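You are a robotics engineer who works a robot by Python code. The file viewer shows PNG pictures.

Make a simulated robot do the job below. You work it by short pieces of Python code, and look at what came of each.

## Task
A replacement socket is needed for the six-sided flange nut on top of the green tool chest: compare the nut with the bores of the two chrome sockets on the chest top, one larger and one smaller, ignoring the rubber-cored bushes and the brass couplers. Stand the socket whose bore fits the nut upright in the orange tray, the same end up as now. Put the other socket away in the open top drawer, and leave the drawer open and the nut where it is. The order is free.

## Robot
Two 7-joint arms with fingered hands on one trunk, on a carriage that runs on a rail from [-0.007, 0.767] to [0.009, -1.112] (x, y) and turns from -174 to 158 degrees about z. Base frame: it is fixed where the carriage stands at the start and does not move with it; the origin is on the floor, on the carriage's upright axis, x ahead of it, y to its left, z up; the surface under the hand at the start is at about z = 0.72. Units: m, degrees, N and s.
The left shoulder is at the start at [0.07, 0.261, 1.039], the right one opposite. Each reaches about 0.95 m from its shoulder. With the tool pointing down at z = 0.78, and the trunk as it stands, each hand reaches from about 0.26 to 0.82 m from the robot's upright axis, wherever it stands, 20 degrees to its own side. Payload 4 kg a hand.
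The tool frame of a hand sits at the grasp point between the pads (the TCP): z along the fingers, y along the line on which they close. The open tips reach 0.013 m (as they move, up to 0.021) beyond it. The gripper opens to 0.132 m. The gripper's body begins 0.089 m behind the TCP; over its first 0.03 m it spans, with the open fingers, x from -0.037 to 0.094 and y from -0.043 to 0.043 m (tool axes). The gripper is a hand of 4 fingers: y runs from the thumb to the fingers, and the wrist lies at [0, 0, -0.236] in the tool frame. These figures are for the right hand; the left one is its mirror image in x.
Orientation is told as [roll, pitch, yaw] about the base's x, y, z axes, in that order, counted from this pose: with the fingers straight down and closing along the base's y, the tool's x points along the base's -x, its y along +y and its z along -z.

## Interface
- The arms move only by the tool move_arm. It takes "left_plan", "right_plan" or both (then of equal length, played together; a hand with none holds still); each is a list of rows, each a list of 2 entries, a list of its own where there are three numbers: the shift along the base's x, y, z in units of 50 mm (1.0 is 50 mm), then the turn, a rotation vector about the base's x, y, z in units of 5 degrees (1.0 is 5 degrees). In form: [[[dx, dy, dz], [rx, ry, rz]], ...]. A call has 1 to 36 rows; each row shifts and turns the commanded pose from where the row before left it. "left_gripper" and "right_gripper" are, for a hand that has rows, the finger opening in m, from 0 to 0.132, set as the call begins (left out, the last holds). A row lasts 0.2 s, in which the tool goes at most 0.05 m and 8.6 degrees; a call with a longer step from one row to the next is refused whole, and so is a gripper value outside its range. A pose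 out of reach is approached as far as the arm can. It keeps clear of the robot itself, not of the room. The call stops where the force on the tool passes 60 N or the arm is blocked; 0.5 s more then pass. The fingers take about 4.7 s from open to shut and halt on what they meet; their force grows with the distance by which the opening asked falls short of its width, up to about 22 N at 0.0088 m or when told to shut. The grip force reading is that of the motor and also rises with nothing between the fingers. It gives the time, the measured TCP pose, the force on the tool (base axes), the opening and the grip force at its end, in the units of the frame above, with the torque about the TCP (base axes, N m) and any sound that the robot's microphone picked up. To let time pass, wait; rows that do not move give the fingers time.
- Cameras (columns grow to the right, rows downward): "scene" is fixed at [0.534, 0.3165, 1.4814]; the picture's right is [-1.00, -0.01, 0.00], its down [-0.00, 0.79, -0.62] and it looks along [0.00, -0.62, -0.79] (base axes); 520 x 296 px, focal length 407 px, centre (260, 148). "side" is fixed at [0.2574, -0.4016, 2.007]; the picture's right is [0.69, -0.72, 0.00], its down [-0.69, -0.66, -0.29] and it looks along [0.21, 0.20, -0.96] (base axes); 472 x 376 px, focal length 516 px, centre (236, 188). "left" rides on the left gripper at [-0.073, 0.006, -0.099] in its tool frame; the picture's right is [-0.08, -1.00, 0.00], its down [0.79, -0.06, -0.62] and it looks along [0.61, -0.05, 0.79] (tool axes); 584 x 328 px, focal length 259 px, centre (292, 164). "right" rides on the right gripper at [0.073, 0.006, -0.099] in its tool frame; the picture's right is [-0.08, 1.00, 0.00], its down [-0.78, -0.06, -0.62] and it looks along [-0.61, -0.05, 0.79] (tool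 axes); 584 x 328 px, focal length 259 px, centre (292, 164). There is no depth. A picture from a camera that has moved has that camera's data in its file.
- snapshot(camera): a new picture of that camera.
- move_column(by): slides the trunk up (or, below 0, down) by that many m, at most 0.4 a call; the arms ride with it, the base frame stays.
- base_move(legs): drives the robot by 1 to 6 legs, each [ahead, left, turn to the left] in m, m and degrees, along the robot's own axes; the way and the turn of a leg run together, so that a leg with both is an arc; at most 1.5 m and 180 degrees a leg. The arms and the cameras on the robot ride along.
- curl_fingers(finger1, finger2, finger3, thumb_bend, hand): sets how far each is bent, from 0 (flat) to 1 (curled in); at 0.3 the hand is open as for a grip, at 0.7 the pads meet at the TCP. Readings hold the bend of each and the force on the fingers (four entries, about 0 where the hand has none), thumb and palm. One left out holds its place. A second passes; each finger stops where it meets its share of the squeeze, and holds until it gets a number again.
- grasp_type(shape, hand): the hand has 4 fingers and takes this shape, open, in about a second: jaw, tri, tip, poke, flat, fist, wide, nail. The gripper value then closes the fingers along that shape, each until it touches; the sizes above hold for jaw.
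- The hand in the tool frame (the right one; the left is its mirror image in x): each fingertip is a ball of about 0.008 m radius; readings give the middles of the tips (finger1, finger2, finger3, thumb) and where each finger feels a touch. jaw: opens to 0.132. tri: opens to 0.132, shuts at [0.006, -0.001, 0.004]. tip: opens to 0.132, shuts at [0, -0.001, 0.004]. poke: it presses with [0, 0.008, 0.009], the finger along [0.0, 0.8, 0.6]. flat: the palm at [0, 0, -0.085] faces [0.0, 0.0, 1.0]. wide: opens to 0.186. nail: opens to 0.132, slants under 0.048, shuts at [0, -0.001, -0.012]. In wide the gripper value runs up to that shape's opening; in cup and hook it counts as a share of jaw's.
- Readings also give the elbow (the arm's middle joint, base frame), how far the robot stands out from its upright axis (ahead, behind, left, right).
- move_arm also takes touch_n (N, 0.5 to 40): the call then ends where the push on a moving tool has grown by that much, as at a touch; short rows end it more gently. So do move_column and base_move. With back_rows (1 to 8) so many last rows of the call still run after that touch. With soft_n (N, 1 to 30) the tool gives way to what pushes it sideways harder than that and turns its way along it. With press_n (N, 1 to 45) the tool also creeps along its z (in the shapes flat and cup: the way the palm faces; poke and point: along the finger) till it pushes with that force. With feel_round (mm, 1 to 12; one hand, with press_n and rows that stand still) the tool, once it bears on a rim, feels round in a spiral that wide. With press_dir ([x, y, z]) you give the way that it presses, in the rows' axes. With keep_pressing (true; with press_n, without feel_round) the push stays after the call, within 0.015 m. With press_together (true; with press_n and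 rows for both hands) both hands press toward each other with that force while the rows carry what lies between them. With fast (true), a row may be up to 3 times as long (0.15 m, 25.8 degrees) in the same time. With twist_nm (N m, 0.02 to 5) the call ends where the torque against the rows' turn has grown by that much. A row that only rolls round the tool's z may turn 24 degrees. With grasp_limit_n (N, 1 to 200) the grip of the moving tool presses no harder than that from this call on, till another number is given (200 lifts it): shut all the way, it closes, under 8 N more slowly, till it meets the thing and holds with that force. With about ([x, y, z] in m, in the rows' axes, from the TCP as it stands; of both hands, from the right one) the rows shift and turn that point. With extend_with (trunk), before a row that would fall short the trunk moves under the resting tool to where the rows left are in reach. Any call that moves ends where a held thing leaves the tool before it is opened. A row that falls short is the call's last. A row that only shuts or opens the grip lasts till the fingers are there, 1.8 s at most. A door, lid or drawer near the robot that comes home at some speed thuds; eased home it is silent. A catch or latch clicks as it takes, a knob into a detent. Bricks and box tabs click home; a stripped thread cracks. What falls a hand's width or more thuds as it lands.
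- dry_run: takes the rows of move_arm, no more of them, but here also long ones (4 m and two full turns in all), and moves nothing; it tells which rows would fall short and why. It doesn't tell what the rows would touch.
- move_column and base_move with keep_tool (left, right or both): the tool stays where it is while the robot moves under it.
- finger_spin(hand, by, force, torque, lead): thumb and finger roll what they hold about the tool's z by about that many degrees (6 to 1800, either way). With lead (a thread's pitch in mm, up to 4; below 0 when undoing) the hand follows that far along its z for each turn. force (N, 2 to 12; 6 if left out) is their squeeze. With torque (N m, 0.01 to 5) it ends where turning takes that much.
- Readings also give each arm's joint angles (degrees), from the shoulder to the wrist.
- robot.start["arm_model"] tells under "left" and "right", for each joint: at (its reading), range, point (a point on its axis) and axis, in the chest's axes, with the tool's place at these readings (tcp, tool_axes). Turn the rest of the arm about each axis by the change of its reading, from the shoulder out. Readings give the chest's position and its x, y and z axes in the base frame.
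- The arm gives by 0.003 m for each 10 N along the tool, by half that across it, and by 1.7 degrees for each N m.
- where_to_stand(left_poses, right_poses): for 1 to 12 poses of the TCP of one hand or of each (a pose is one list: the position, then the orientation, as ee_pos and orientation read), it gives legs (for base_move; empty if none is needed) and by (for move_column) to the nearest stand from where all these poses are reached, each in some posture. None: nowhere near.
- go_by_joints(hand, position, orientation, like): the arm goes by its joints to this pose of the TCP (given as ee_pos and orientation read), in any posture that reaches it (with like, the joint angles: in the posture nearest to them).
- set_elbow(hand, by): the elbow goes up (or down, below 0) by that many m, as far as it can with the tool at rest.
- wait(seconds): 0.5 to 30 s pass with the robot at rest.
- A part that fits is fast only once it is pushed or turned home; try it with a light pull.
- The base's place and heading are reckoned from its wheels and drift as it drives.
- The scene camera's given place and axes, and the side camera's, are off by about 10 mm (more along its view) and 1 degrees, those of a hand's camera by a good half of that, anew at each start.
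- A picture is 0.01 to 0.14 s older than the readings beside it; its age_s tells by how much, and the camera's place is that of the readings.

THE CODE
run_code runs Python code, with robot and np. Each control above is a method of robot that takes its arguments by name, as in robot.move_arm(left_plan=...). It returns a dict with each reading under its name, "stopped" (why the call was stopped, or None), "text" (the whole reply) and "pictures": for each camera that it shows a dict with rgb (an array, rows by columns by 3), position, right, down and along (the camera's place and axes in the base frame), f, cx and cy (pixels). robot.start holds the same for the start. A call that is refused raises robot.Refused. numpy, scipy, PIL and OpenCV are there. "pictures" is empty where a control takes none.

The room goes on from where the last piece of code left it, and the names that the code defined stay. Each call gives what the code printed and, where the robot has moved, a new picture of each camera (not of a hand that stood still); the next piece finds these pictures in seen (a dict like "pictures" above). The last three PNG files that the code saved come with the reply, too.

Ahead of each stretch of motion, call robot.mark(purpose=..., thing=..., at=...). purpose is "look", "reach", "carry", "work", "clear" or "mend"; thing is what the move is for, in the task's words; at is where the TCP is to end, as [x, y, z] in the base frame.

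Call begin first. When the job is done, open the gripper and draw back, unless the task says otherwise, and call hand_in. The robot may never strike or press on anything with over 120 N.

Request:
begin()

```text
The code runs in /workdir/runs/start0.
clock: 0.0
left_ee_pos: [0.5586, -0.0045, 1.0636]
left_orientation: [0.0, 0.0, 0.1]
left_contact_force: [0.4, -0.4, -0.3]
left_torque: [0.01, -0.03, -0.02]
left_grip_width: 0.1317
left_gripper_force: 0.0
left_shape: jaw
left_bend: [0.3, 0.3, 0.3, 0.3]
left_finger forces: [0.1, 0.0, 0.0, 0.0, 0.0, 0.0]
left_fingertips: [[-0.0231, 0.0744, 0.005], [-0.0002, 0.0737, 0.005], [0.0228, 0.074, 0.0056], [0.0002, -0.0766, 0.0049]]
left_joint angles: [108.9, 5.6, -76.2, 58.3, -81.3, 112.8, -33.1]
left_elbow: [0.4186, 0.2687, 1.1661]
right_ee_pos: [0.4436, -0.3852, 0.9872]
right_orientation: [0.0, 0.0, -0.1]
right_contact_force: [0.0, -0.6, 0.5]
right_torque: [-0.01, -0.01, -0.01]
right_grip_width: 0.1318
right_gripper_force: 0.0
right_shape: jaw
right_bend: [0.3, 0.3, 0.3, 0.3]
right_finger forces: [0.1, 0.1, 0.0, 0.0, 0.0, 0.1]
right_fingertips: [[0.0231, 0.0741, 0.0053], [0.0001, 0.0741, 0.0051], [-0.0227, 0.0737, 0.0049], [-0.0003, -0.075, 0.0038]]
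right_joint angles: [100.3, 68.2, -72.6, 103.4, -79.2, 115.2, 128.3]
right_elbow: [0.2311, -0.5978, 1.0794]
trunk travel left (down, up): [-0.516, 0.424]
robot x, y, heading: [0.0018, 0.0017, 0.1]
stands out: [0.666, 0.218, 0.978, 1.324]
chest position: [0.0005, -0.0006, 1.0389]
chest axes: [[1.0, 0.0, 0.0], [0.0, 1.0, 0.0], [0.0, 0.0, 1.0]]
at 0 s; pictures: scene, right, left, side
```

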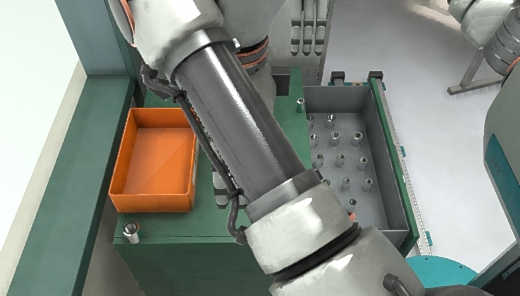

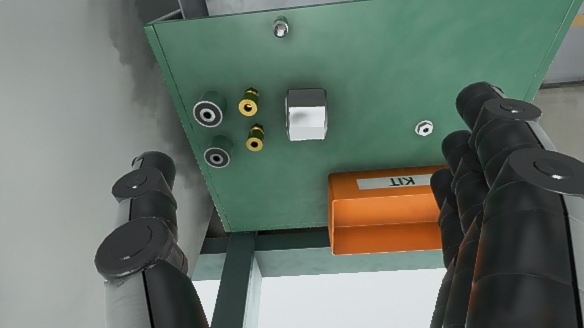

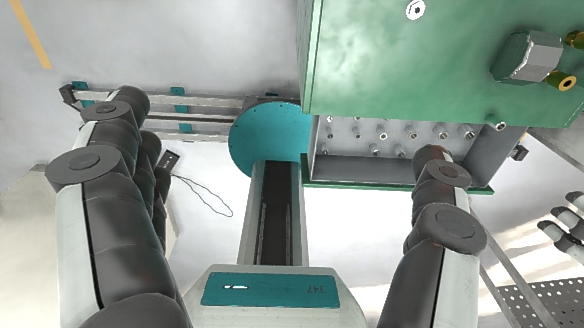

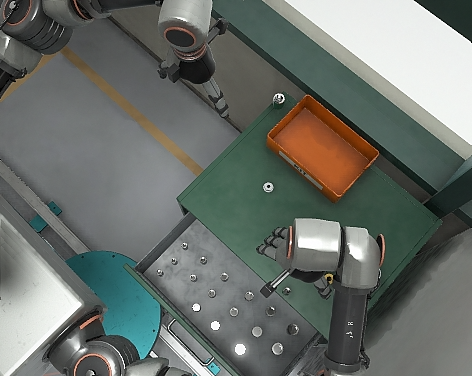

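```python
from PIL import Image
import cv2, json
S=robot.start
print(S.keys())
for k,p in S['pictures'].items():
    print(k,{a:(np.round(b,4).tolist() if a!='rgb' else b.shape) for a,b in p.items()})
    Image.fromarray(p['rgb']).resize((p['rgb'].shape[1]*3,p['rgb'].shape[0]*3),Image.LANCZOS).save(f's_{k}.png')
print(S['arm_model'])
```

```text
dict_keys(['stopped', 'text', 'clock', 'left_ee_pos', 'left_orientation', 'left_contact_force', 'left_torque', 'left_grip_width', 'left_gripper_force', 'left_shape', 'left_bend', 'left_finger forces', 'left_fingertips', 'left_joint angles', 'left_elbow', 'right_ee_pos', 'right_orientation', 'right_contact_force', 'right_torque', 'right_grip_width', 'right_gripper_force', 'right_shape', 'right_bend', 'right_finger forces', 'right_fingertips', 'right_joint angles', 'right_elbow', 'trunk travel left (down, up)', 'robot x, y, heading', 'stands out', 'chest position', 'chest axes', 'pictures', 'arm_model'])
scene {'position': [0.534, 0.3165, 1.4814], 'right': [-1.0, -0.0057, 0.0], 'down': [-0.0045, 0.7851, -0.6193], 'along': [0.0035, -0.6193, -0.7851], 'f': 406.6, 'cx': 260.0, 'cy': 148.0, 'age_s': 0.035, 'rgb': (296, 520, 3)}
right {'position': [0.3721, -0.38, 1.0857], 'right': [0.0783, 0.997, -0.0004], 'down': [0.7843, -0.0614, 0.6175], 'along': [0.6155, -0.0486, -0.7866], 'f': 259.1, 'cx': 292.0, 'cy': 164.0, 'age_s': 0.022, 'rgb': (328, 584, 3)}
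left {'position': [0.632, 0.0028, 1.1616], 'right': [0.0789, -0.9969, 0.0014], 'down': [-0.7852, -0.0613, 0.6163], 'along': [-0.6143, -0.0497, -0.7875], 'f': 259.1, 'cx': 292.0, 'cy': 164.0, 'age_s': 0.026, 'rgb': (328, 584, 3)}
side {'position': [0.2574, -0.4016, 2.007], 'right': [0.694, -0.7199, 0.0], 'down': [-0.688, -0.6632, -0.2946], 'along': [0.2121, 0.2044, -0.9556], 'f': 516.5, 'cx': 236.0, 'cy': 188.0, 'age_s': 0.045, 'rgb': (376, 472, 3)}
{'left': {'at': [108.91, 5.63, -76.18, 58.35, -81.3, 112.8, -33.13], 'range': [[-66.0, 170.0], [-23.0, 147.0], [-147.0, 147.0], [2.0, 144.0], [-164.0, 164.0], [-115.0, 115.0], [-172.0, 172.0]], 'point': [[0.07, 0.1879, 0.0], [0.07, 0.261, 0.0], [0.1752, 0.272, 0.0361], [0.4212, 0.2673, 0.1282], [0.4995, 0.2043, 0.1736], [0.5588, -0.0044, 0.2607], [0.5588, -0.0045, 0.2057]], 'axis': [[0.0, -1.0, 0.0], [-0.324, 0.0, 0.946], [-0.9415, -0.0982, -0.3225], [0.3369, -0.2377, -0.911], [-0.5049, 0.7711, -0.3879], [0.8365, 0.5479, 0.0003], [-0.0004, 0.0002, 1.0]], 'slides': [False, False, False, False, False, False, False], 'tcp': [0.5589, -0.0045, 0.0244], 'tool_axes': [[-1.0, -0.0016, -0.0004], [-0.0016, 1.0, -0.0002], [0.0004, -0.0002, -1.0]]}, 'right': {'at': [100.32, 68.18, -72.6, 103.41, -79.18, 115.16, 128.27], 'range': [[-66.0, 170.0], [-23.0, 147.0], [-147.0, 147.0], [2.0, 144.0], [-164.0, 164.0], [-115.0, 115.0], [-172.0, 172.0]], 'point': [[0.07, -0.1879, 0.0], [0.07, -0.261, 0.0], [0.1109, -0.3648, 0.0074], [0.2319, -0.5958, 0.039], [0.3241, -0.5623, 0.0893], [0.4437, -0.3855, 0.1848], [0.4437, -0.3855, 0.1298]], 'axis': [[0.0, -1.0, 0.0], [0.1792, 0.0, -0.9838], [0.3657, -0.9283, 0.0666], [-0.4442, -0.1112, 0.889], [0.7107, 0.5604, 0.4252], [-0.6192, 0.7852, 0.0], [0.0, 0.0, -1.0]], 'slides': [False, False, False, False, False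, False, False], 'tcp': [0.4437, -0.3855, -0.0515], 'tool_axes': [[-1.0, 0.0002, 0.0], [0.0002, 1.0, 0.0], [0.0, 0.0, -1.0]]}}
at 0 s; pictures: s_right.png, s_left.png, s_side.png
```

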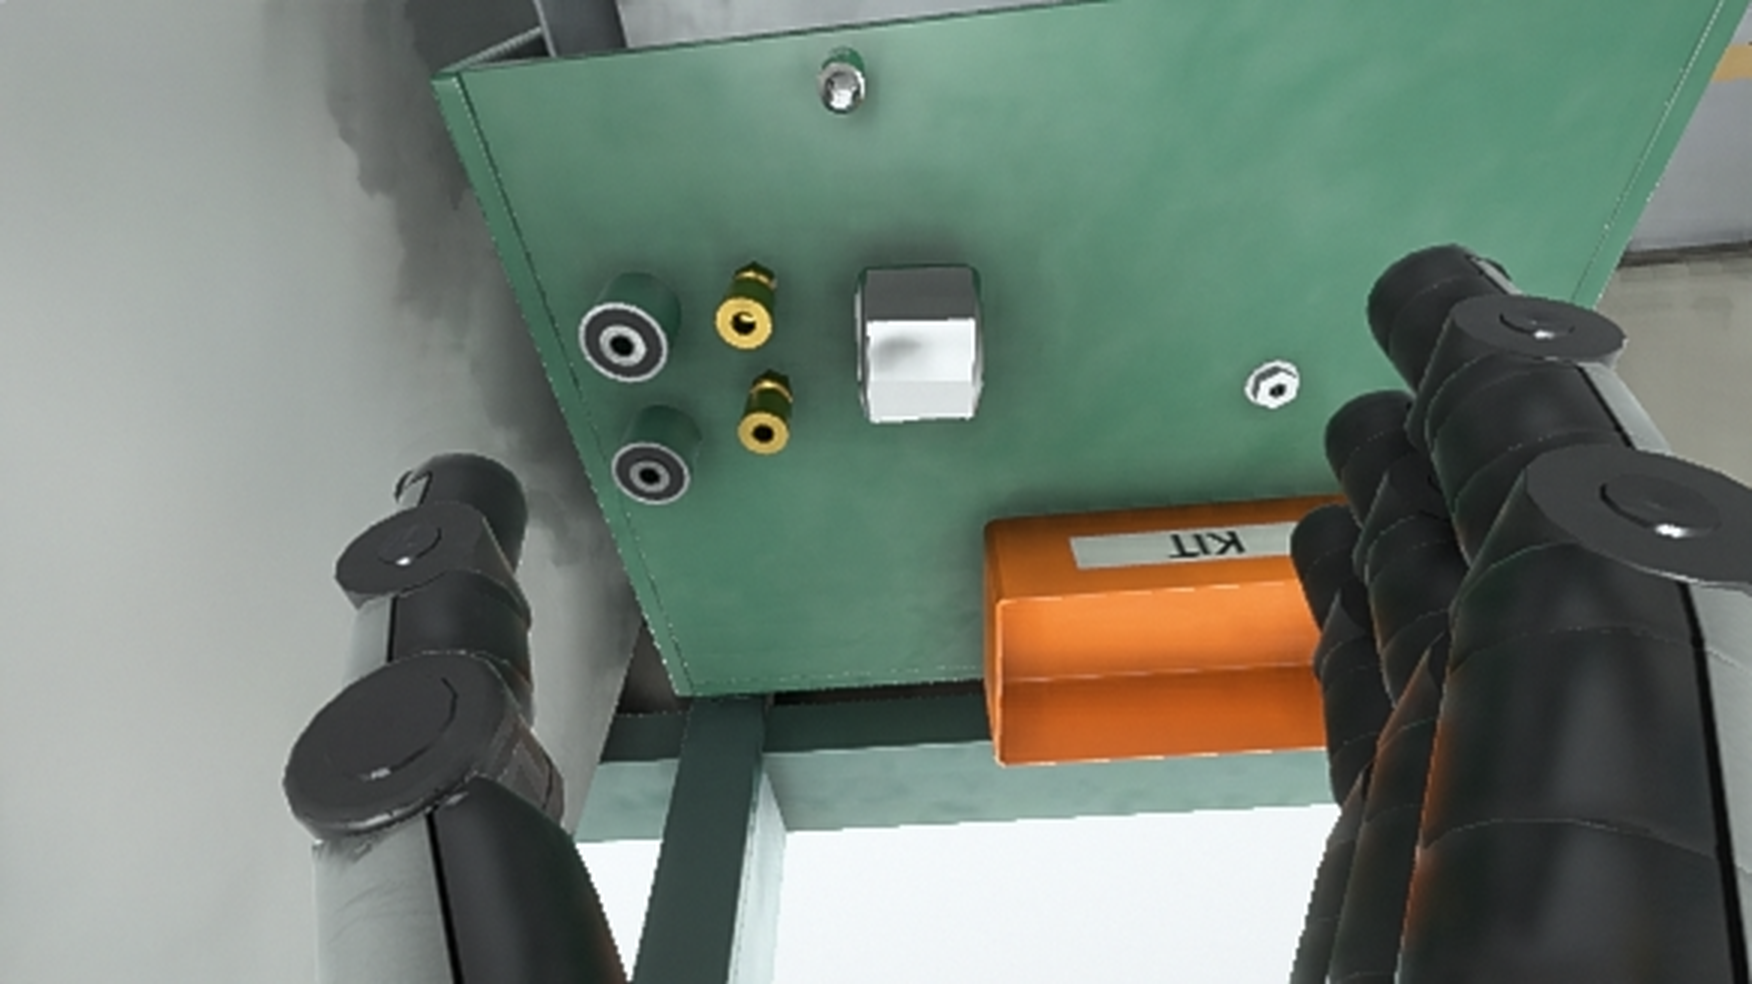

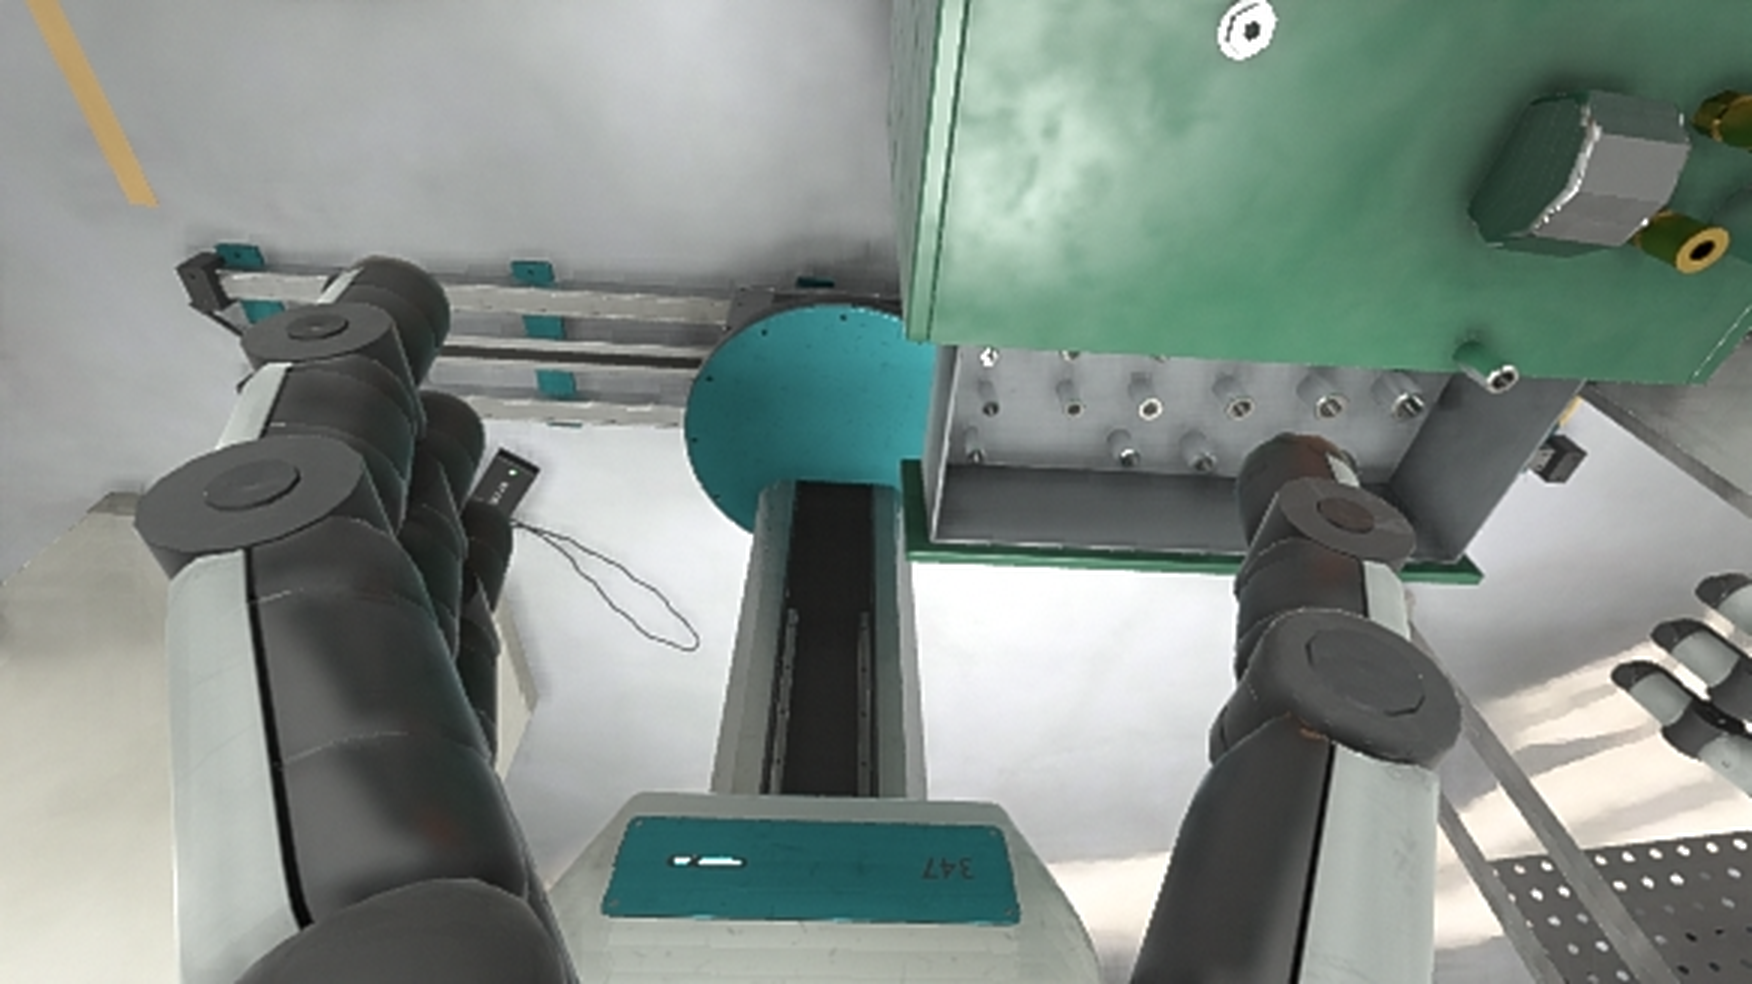

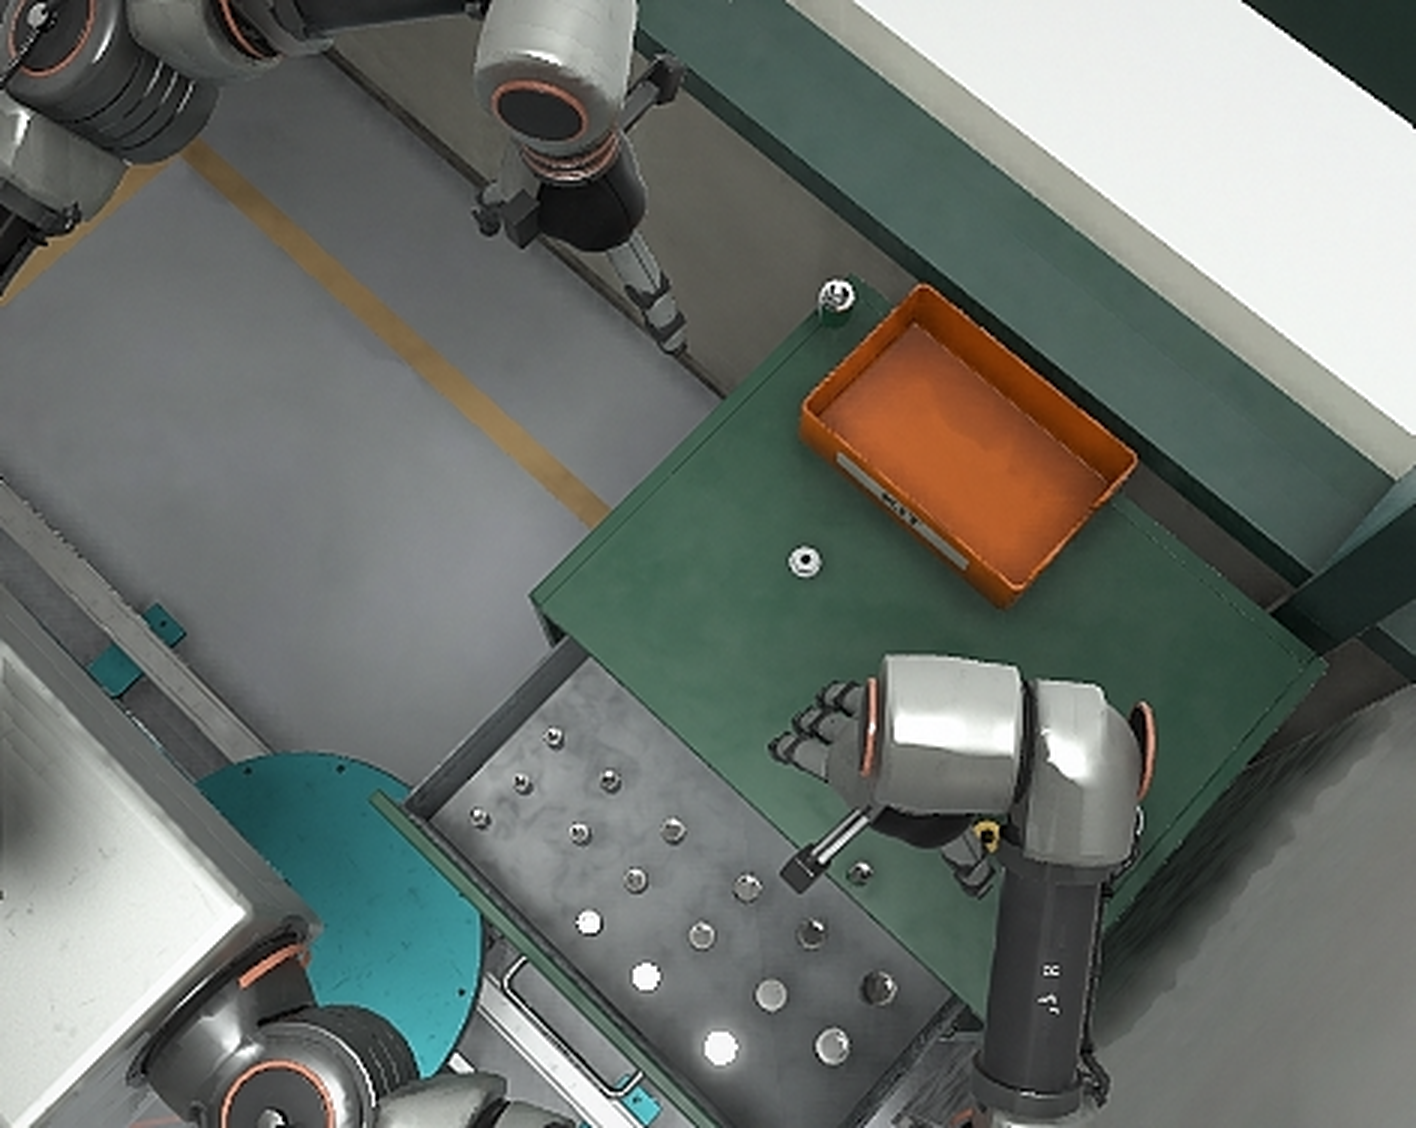

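View /workdir/runs/start0/s_scene.png

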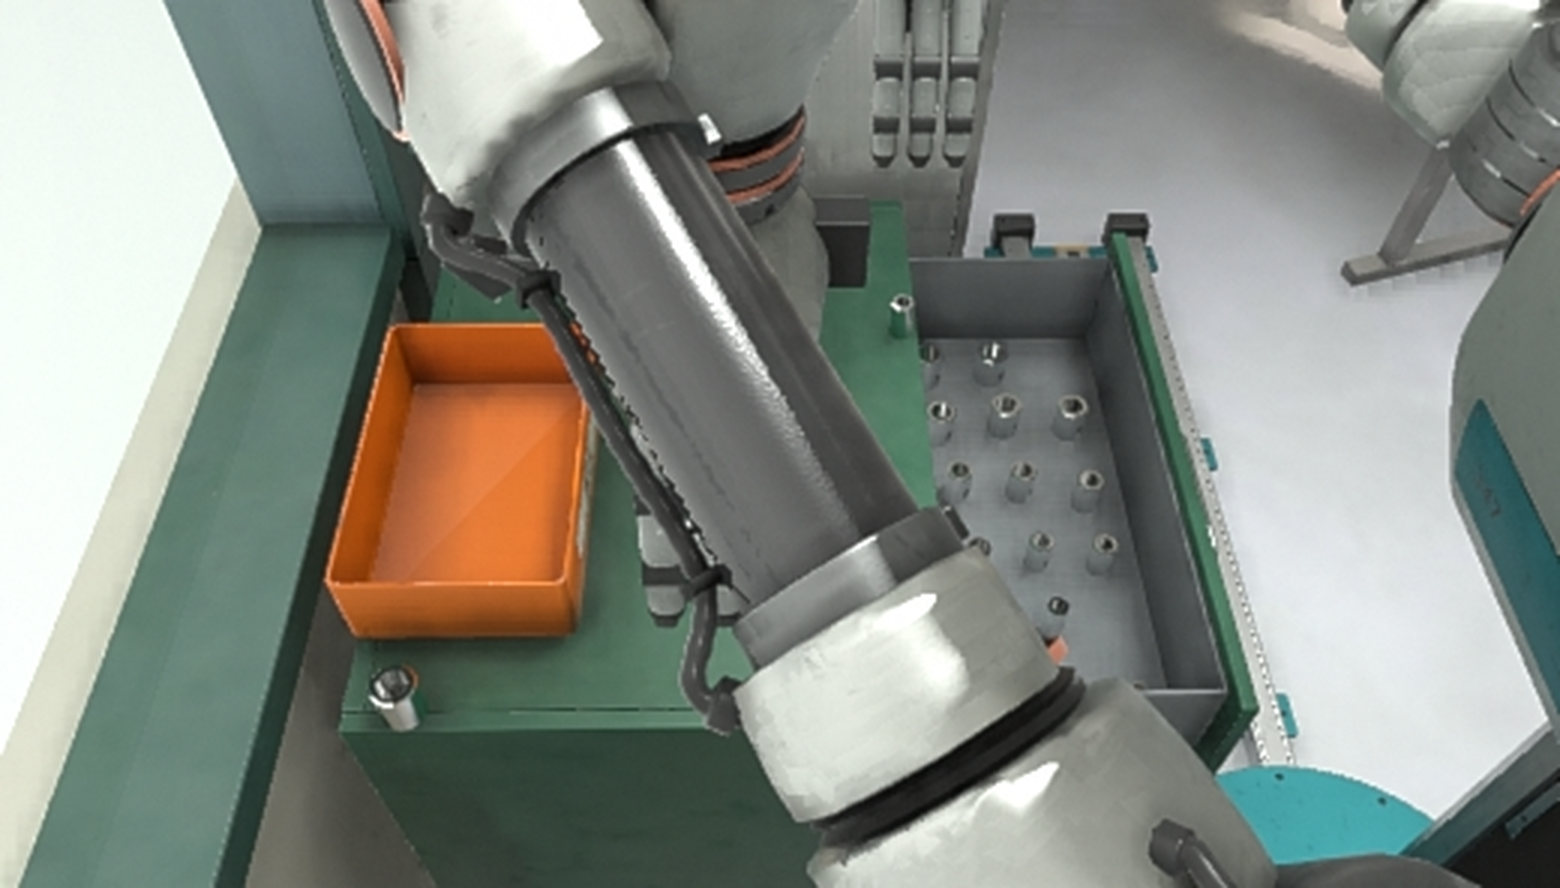

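```python
np.set_printoptions(precision=4,suppress=True,linewidth=150)
def ray(p,u,v):
    d=np.array(p['along'])+np.array(p['right'])*(u-p['cx'])/p['f']+np.array(p['down'])*(v-p['cy'])/p['f']
    return np.array(p['position']),d/np.linalg.norm(d)
def onz(p,u,v,z):
    o,d=ray(p,u,v); return o+d*(z-o[2])/d[2]
def proj(p,X):
    d=np.array(X)-np.array(p['position'])
    z=d@np.array(p['along'])
    return np.stack([p['cx']+p['f']*(d@np.array(p['right']))/z,p['cy']+p['f']*(d@np.array(p['down']))/z],-1)
def tri(obs):
    A=np.zeros((3,3));b=np.zeros(3)
    for p,u,v in obs:
        o,d=ray(p,u,v);M=np.eye(3)-np.outer(d,d);A+=M;b+=M@o
    X=np.linalg.solve(A,b)
    return X,[np.round(proj(p,X)-[u,v],1).tolist() for p,u,v in obs]
def crop(p,u,v,r,s,name=None,interp=Image.BICUBIC):
    rgb=p['rgb'] if isinstance(p,dict) else p
    u0=int(round(u-r));v0=int(round(v-r))
    im=Image.fromarray(np.clip(rgb,0,255).astype(np.uint8)).crop((u0,v0,u0+2*r,v0+2*r)).resize((2*r*s,2*r*s),interp)
    if name: im.save(name)
    print('crop origin',u0,v0,'scale',s)
    return im
def hcat(ims,name):
    W=sum(i.width for i in ims);H=max(i.height for i in ims)
    o=Image.new('RGB',(W,H));x=0
    for i in ims:o.paste(i,(x,0));x+=i.width
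    o.save(name)
P0=S['pictures'];sc,sd,L0,R0=P0['scene'],P0['side'],P0['left'],P0['right']
def T3(*o): return tri([(p,u/3,v/3) for p,u,v in o])
print('nut',T3((sd,805,560),(R0,1276,390),(L0,1252,30)))
print('nut',T3((R0,1276,390),(L0,1252,30)))
print('small',T3((sd,860,872),(R0,842,90),(L0,1502,378),(sc,902,301)))
print('small',T3((R0,842,90),(L0,1502,378)))
print('large',T3((sd,837,295),(sc,393,682)))
print('tray FL',T3((sd,922,283),(sc,328,582)))
print('tray NL',T3((sd,803,408),(sc,568,583)))
print('tray FR',T3((sd,1138,460),(sc,390,325),(R0,1000,765)))
print('tray NR',T3((sd,1017,592),(R0,1000,600)))
print('chest FL',T3((sd,855,272),(sc,340,732)))
print('chest NL',T3((sd,530,597),(L0,910,340)))
print('chest NR',T3((R0,433,78),(L0,1700,383),(sc,900,202)))
print('chest FR',T3((R0,678,696),(sd,1327,663)))
print('drawer NL',T3((sd,408,810),(L0,933,540),(sc,1225,692)))
print('drawer NR',T3((L0,1457,562),(sc,1108,260)))
print('drawer floor NR',T3((L0,1392,480),(sc,1087,338)))
print('drawer floor NL',T3((L0,948,463),(sd,425,822)))
hcat([crop(R0,424,128,16,14),crop(L0,416,12,16,14),crop(sd,268,187,16,14)],'c1.png')
hcat([crop(R0,281,27,16,14),crop(L0,496,122,16,14),crop(sd,287,291,16,14),crop(sc,300,104,16,14)],'c2.png')
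hcat([crop(sd,279,100,16,14),crop(sc,132,232,16,14)],'c3.png')
```

```text
nut (array([ 0.5966, -0.1853,  0.7315]), [[-1.5, 0.9], [1.4, -0.7], [3.7, -4.2]])
nut (array([ 0.5943, -0.1849,  0.7311]), [[1.9, -2.1], [2.7, -2.4]])
small (array([ 0.4334, -0.3975,  0.7574]), [[-0.7, -0.2], [0.4, -0.1], [6.9, -0.6], [1.5, 2.7]])
small (array([ 0.431 , -0.3957,  0.7509]), [[2.0, -3.6], [2.8, -1.3]])
large (array([ 0.7865, -0.0473,  0.7726]), [[-0.5, 0.6], [-1.1, -0.3]])
tray FL (array([ 0.8315, -0.1017,  0.8055]), [[-0.5, 0.6], [-1.1, -0.3]])
tray NL (array([ 0.6772, -0.1054,  0.8   ]), [[-0.7, 0.6], [-1.2, -0.4]])
tray FR (array([ 0.8393, -0.3371,  0.795 ]), [[-0.8, 0.3], [0.2, 1.2], [-1.3, 1.9]])
tray NR (array([ 0.6864, -0.3381,  0.787 ]), [[-0.5, -0.3], [-0.9, 0.1]])
chest FL (array([ 0.8304, -0.032 ,  0.7322]), [[-1.0, 1.1], [-2.0, -0.5]])
chest NL (array([ 0.4136, -0.0371,  0.7265]), [[-0.4, -0.1], [0.6, -0.3]])
chest NR (array([ 0.4213, -0.5692,  0.7178]), [[2.2, -1.4], [7.8, -1.0], [1.7, 2.0]])
chest FR (array([ 0.8475, -0.5685,  0.7155]), [[0.2, 0.1], [0.1, 0.2]])
drawer NL (array([ 0.2163, -0.0837,  0.6859]), [[-0.8, -1.1], [2.5, -0.3], [1.0, 1.3]])
drawer NR (array([ 0.2385, -0.5043,  0.7059]), [[2.5, 1.2], [0.0, 2.0]])
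drawer floor NR (array([ 0.2341, -0.5149,  0.5904]), [[2.1, 1.2], [-0.2, 2.0]])
drawer floor NL (array([ 0.2198, -0.09  ,  0.5898]), [[-2.4, 1.2], [2.6, 0.7]])
crop origin 408 112 scale 14
crop origin 400 -4 scale 14
crop origin 252 171 scale 14
crop origin 265 11 scale 14
crop origin 480 106 scale 14
crop origin 271 275 scale 14
crop origin 284 88 scale 14
crop origin 263 84 scale 14
crop origin 116 216 scale 14
at 0 s; pictures: c1.png, c2.png, c3.png
```

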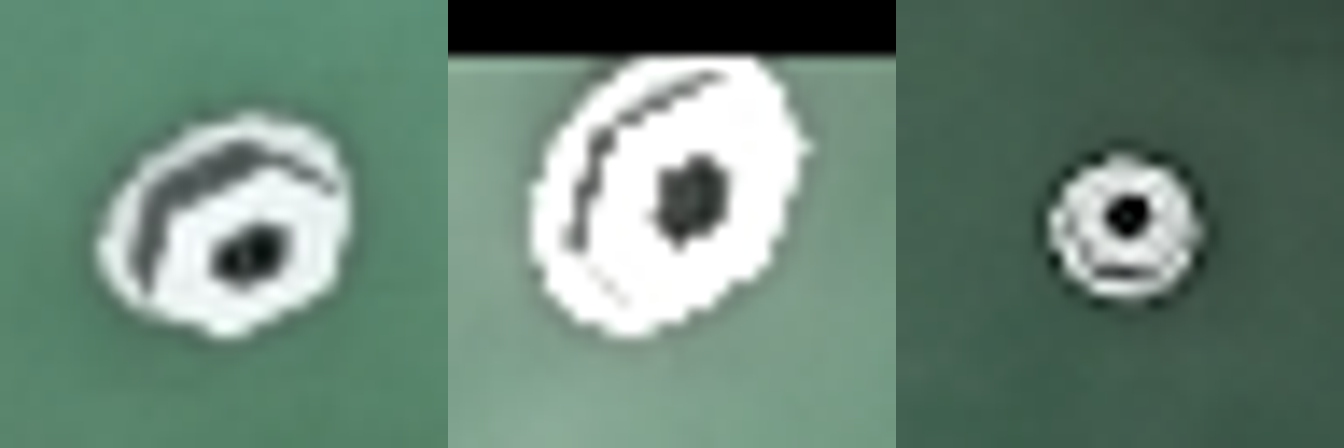

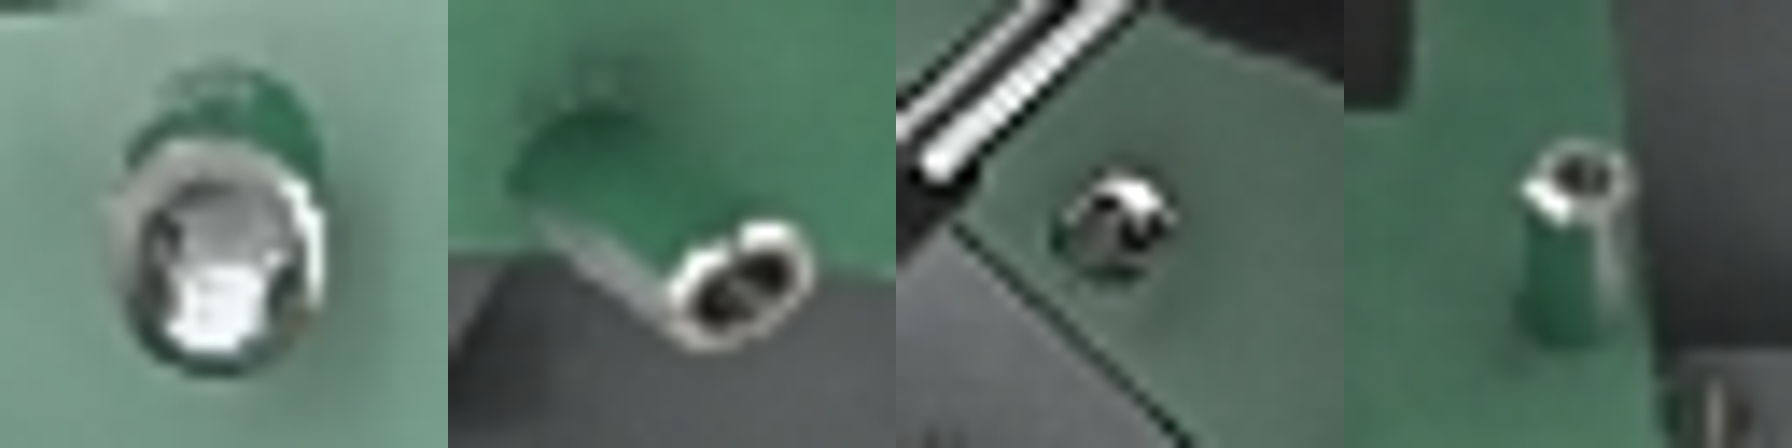

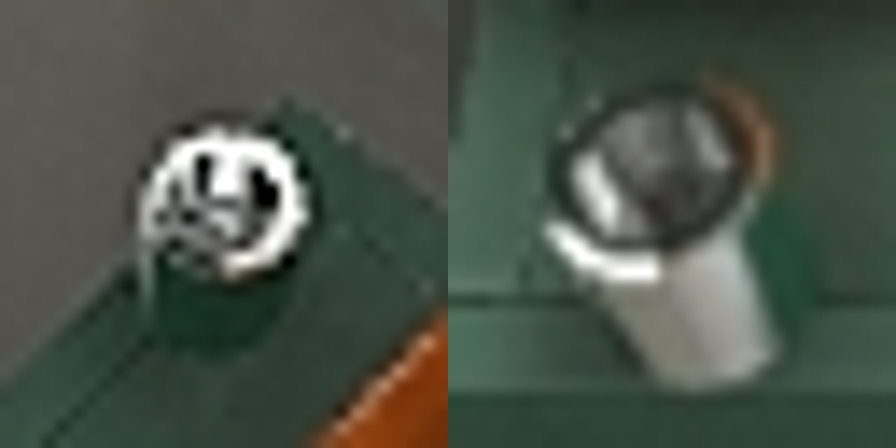

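```python
def snap(cam,n=1):
    ps=[robot.snapshot(camera=cam)['pictures'][cam] for _ in range(n)]
    p=dict(ps[-1]);p['rgb']=np.mean([q['rgb'].astype(float) for q in ps],0).round().astype(np.uint8)
    for k in ['position','right','down','along']: p[k]=np.mean([q[k] for q in ps],0)
    return p
A0={c:snap(c,4) for c in ['scene','side','left','right']}
def rect(p,C,half=0.025,res=0.0001,grid=0.005):
    # top view: image up = +x, image left = +y
    n=int(round(2*half/res));a=(np.arange(n)+.5)*res-half
    Y,X=np.meshgrid(-a,-a)
    Pw=np.stack([C[0]+X,C[1]+Y,np.full_like(X,C[2])],-1)
    uv=proj(p,Pw).astype(np.float32)-0.5
    im=cv2.remap(p['rgb'],uv[...,0],uv[...,1],cv2.INTER_CUBIC)
    if grid:
        k=int(round(grid/res))
        for i in range(n//2%k,n,k):
            for j in range(n//2%k,n,k):
                cv2.circle(im,(i,j),1 if (i!=n//2 or j!=n//2) else 3,(255,0,0),-1)
    return Image.fromarray(im)
R,L,sd,sc=A0['right'],A0['left'],A0['side'],A0['scene']
hcat([rect(R,onz(R,408+250/14,112+255/14,0.733)),rect(L,onz(L,400+(692-448)/14,-4+198/14,0.733)),rect(sd,onz(sd,252+(1127-896)/14,171+215/14,0.733))],'c1.png')
hcat([rect(R,onz(R,265+218/14,11+260/14,0.76)),rect(L,onz(L,480+(740-448)/14,106+287/14,0.76)),rect(sc,onz(sc,284+(1580-1344)/14,88+178/14,0.76))],'c2.png')
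hcat([rect(sd,onz(sd,263+225/14,84+203/14,0.77)),rect(sc,onz(sc,116+(660-448)/14,216+175/14,0.77))],'c3.png')
```

```text
at 0 s; pictures: c1.png, c2.png, c3.png
```

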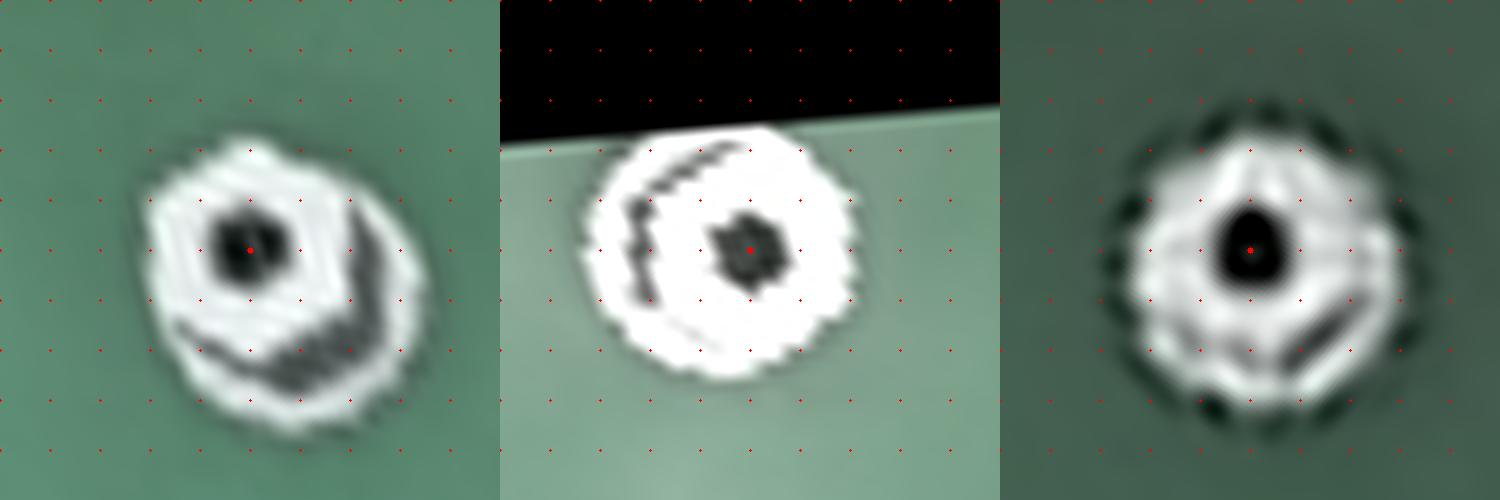

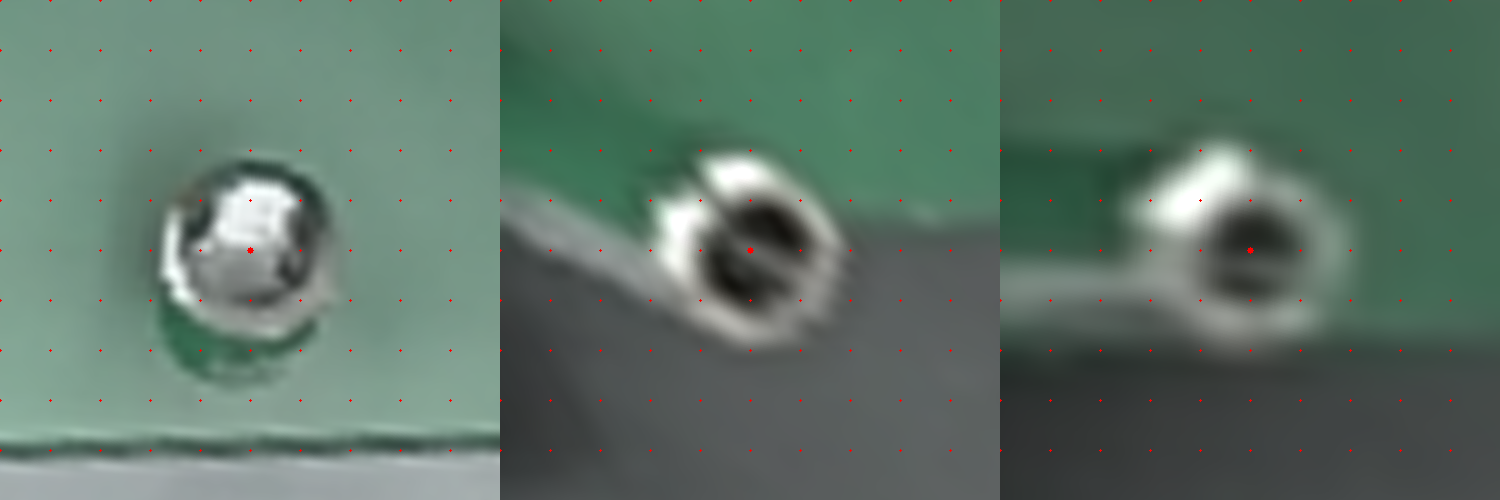

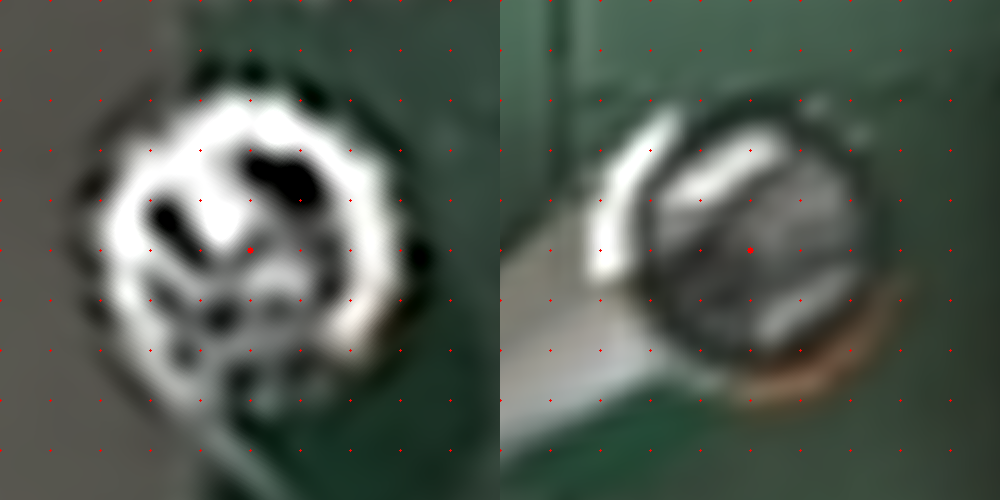

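```python
print('box',T3((sd,520,220),(sc,840,240)))
print('sill front/post',T3((sd,1310,577),(sc,392,230),(R,765,752)))
print('sill back/post',T3((sd,1385,487),(sc,262,228),(R,785,830)))
crop(sd,195,65,60,8,'c1.png')
crop(sd,225,305,95,6,'c2.png')
crop(sc,350,160,90,6,'c3.png')
```

```text
box (array([ 0.5145, -0.0005,  1.1935]), [[0.3, -0.2], [0.5, 0.2]])
sill front/post (array([ 0.8856, -0.507 ,  0.7427]), [[-0.4, -0.3], [0.1, 0.3], [-0.8, 0.3]])
sill back/post (array([ 0.9981, -0.5061,  0.7442]), [[1.1, -0.6], [1.3, 0.6], [0.3, 0.3]])
crop origin 135 5 scale 8
crop origin 130 210 scale 6
crop origin 260 70 scale 6
at 0 s; pictures: c1.png, c2.png, c3.png
```

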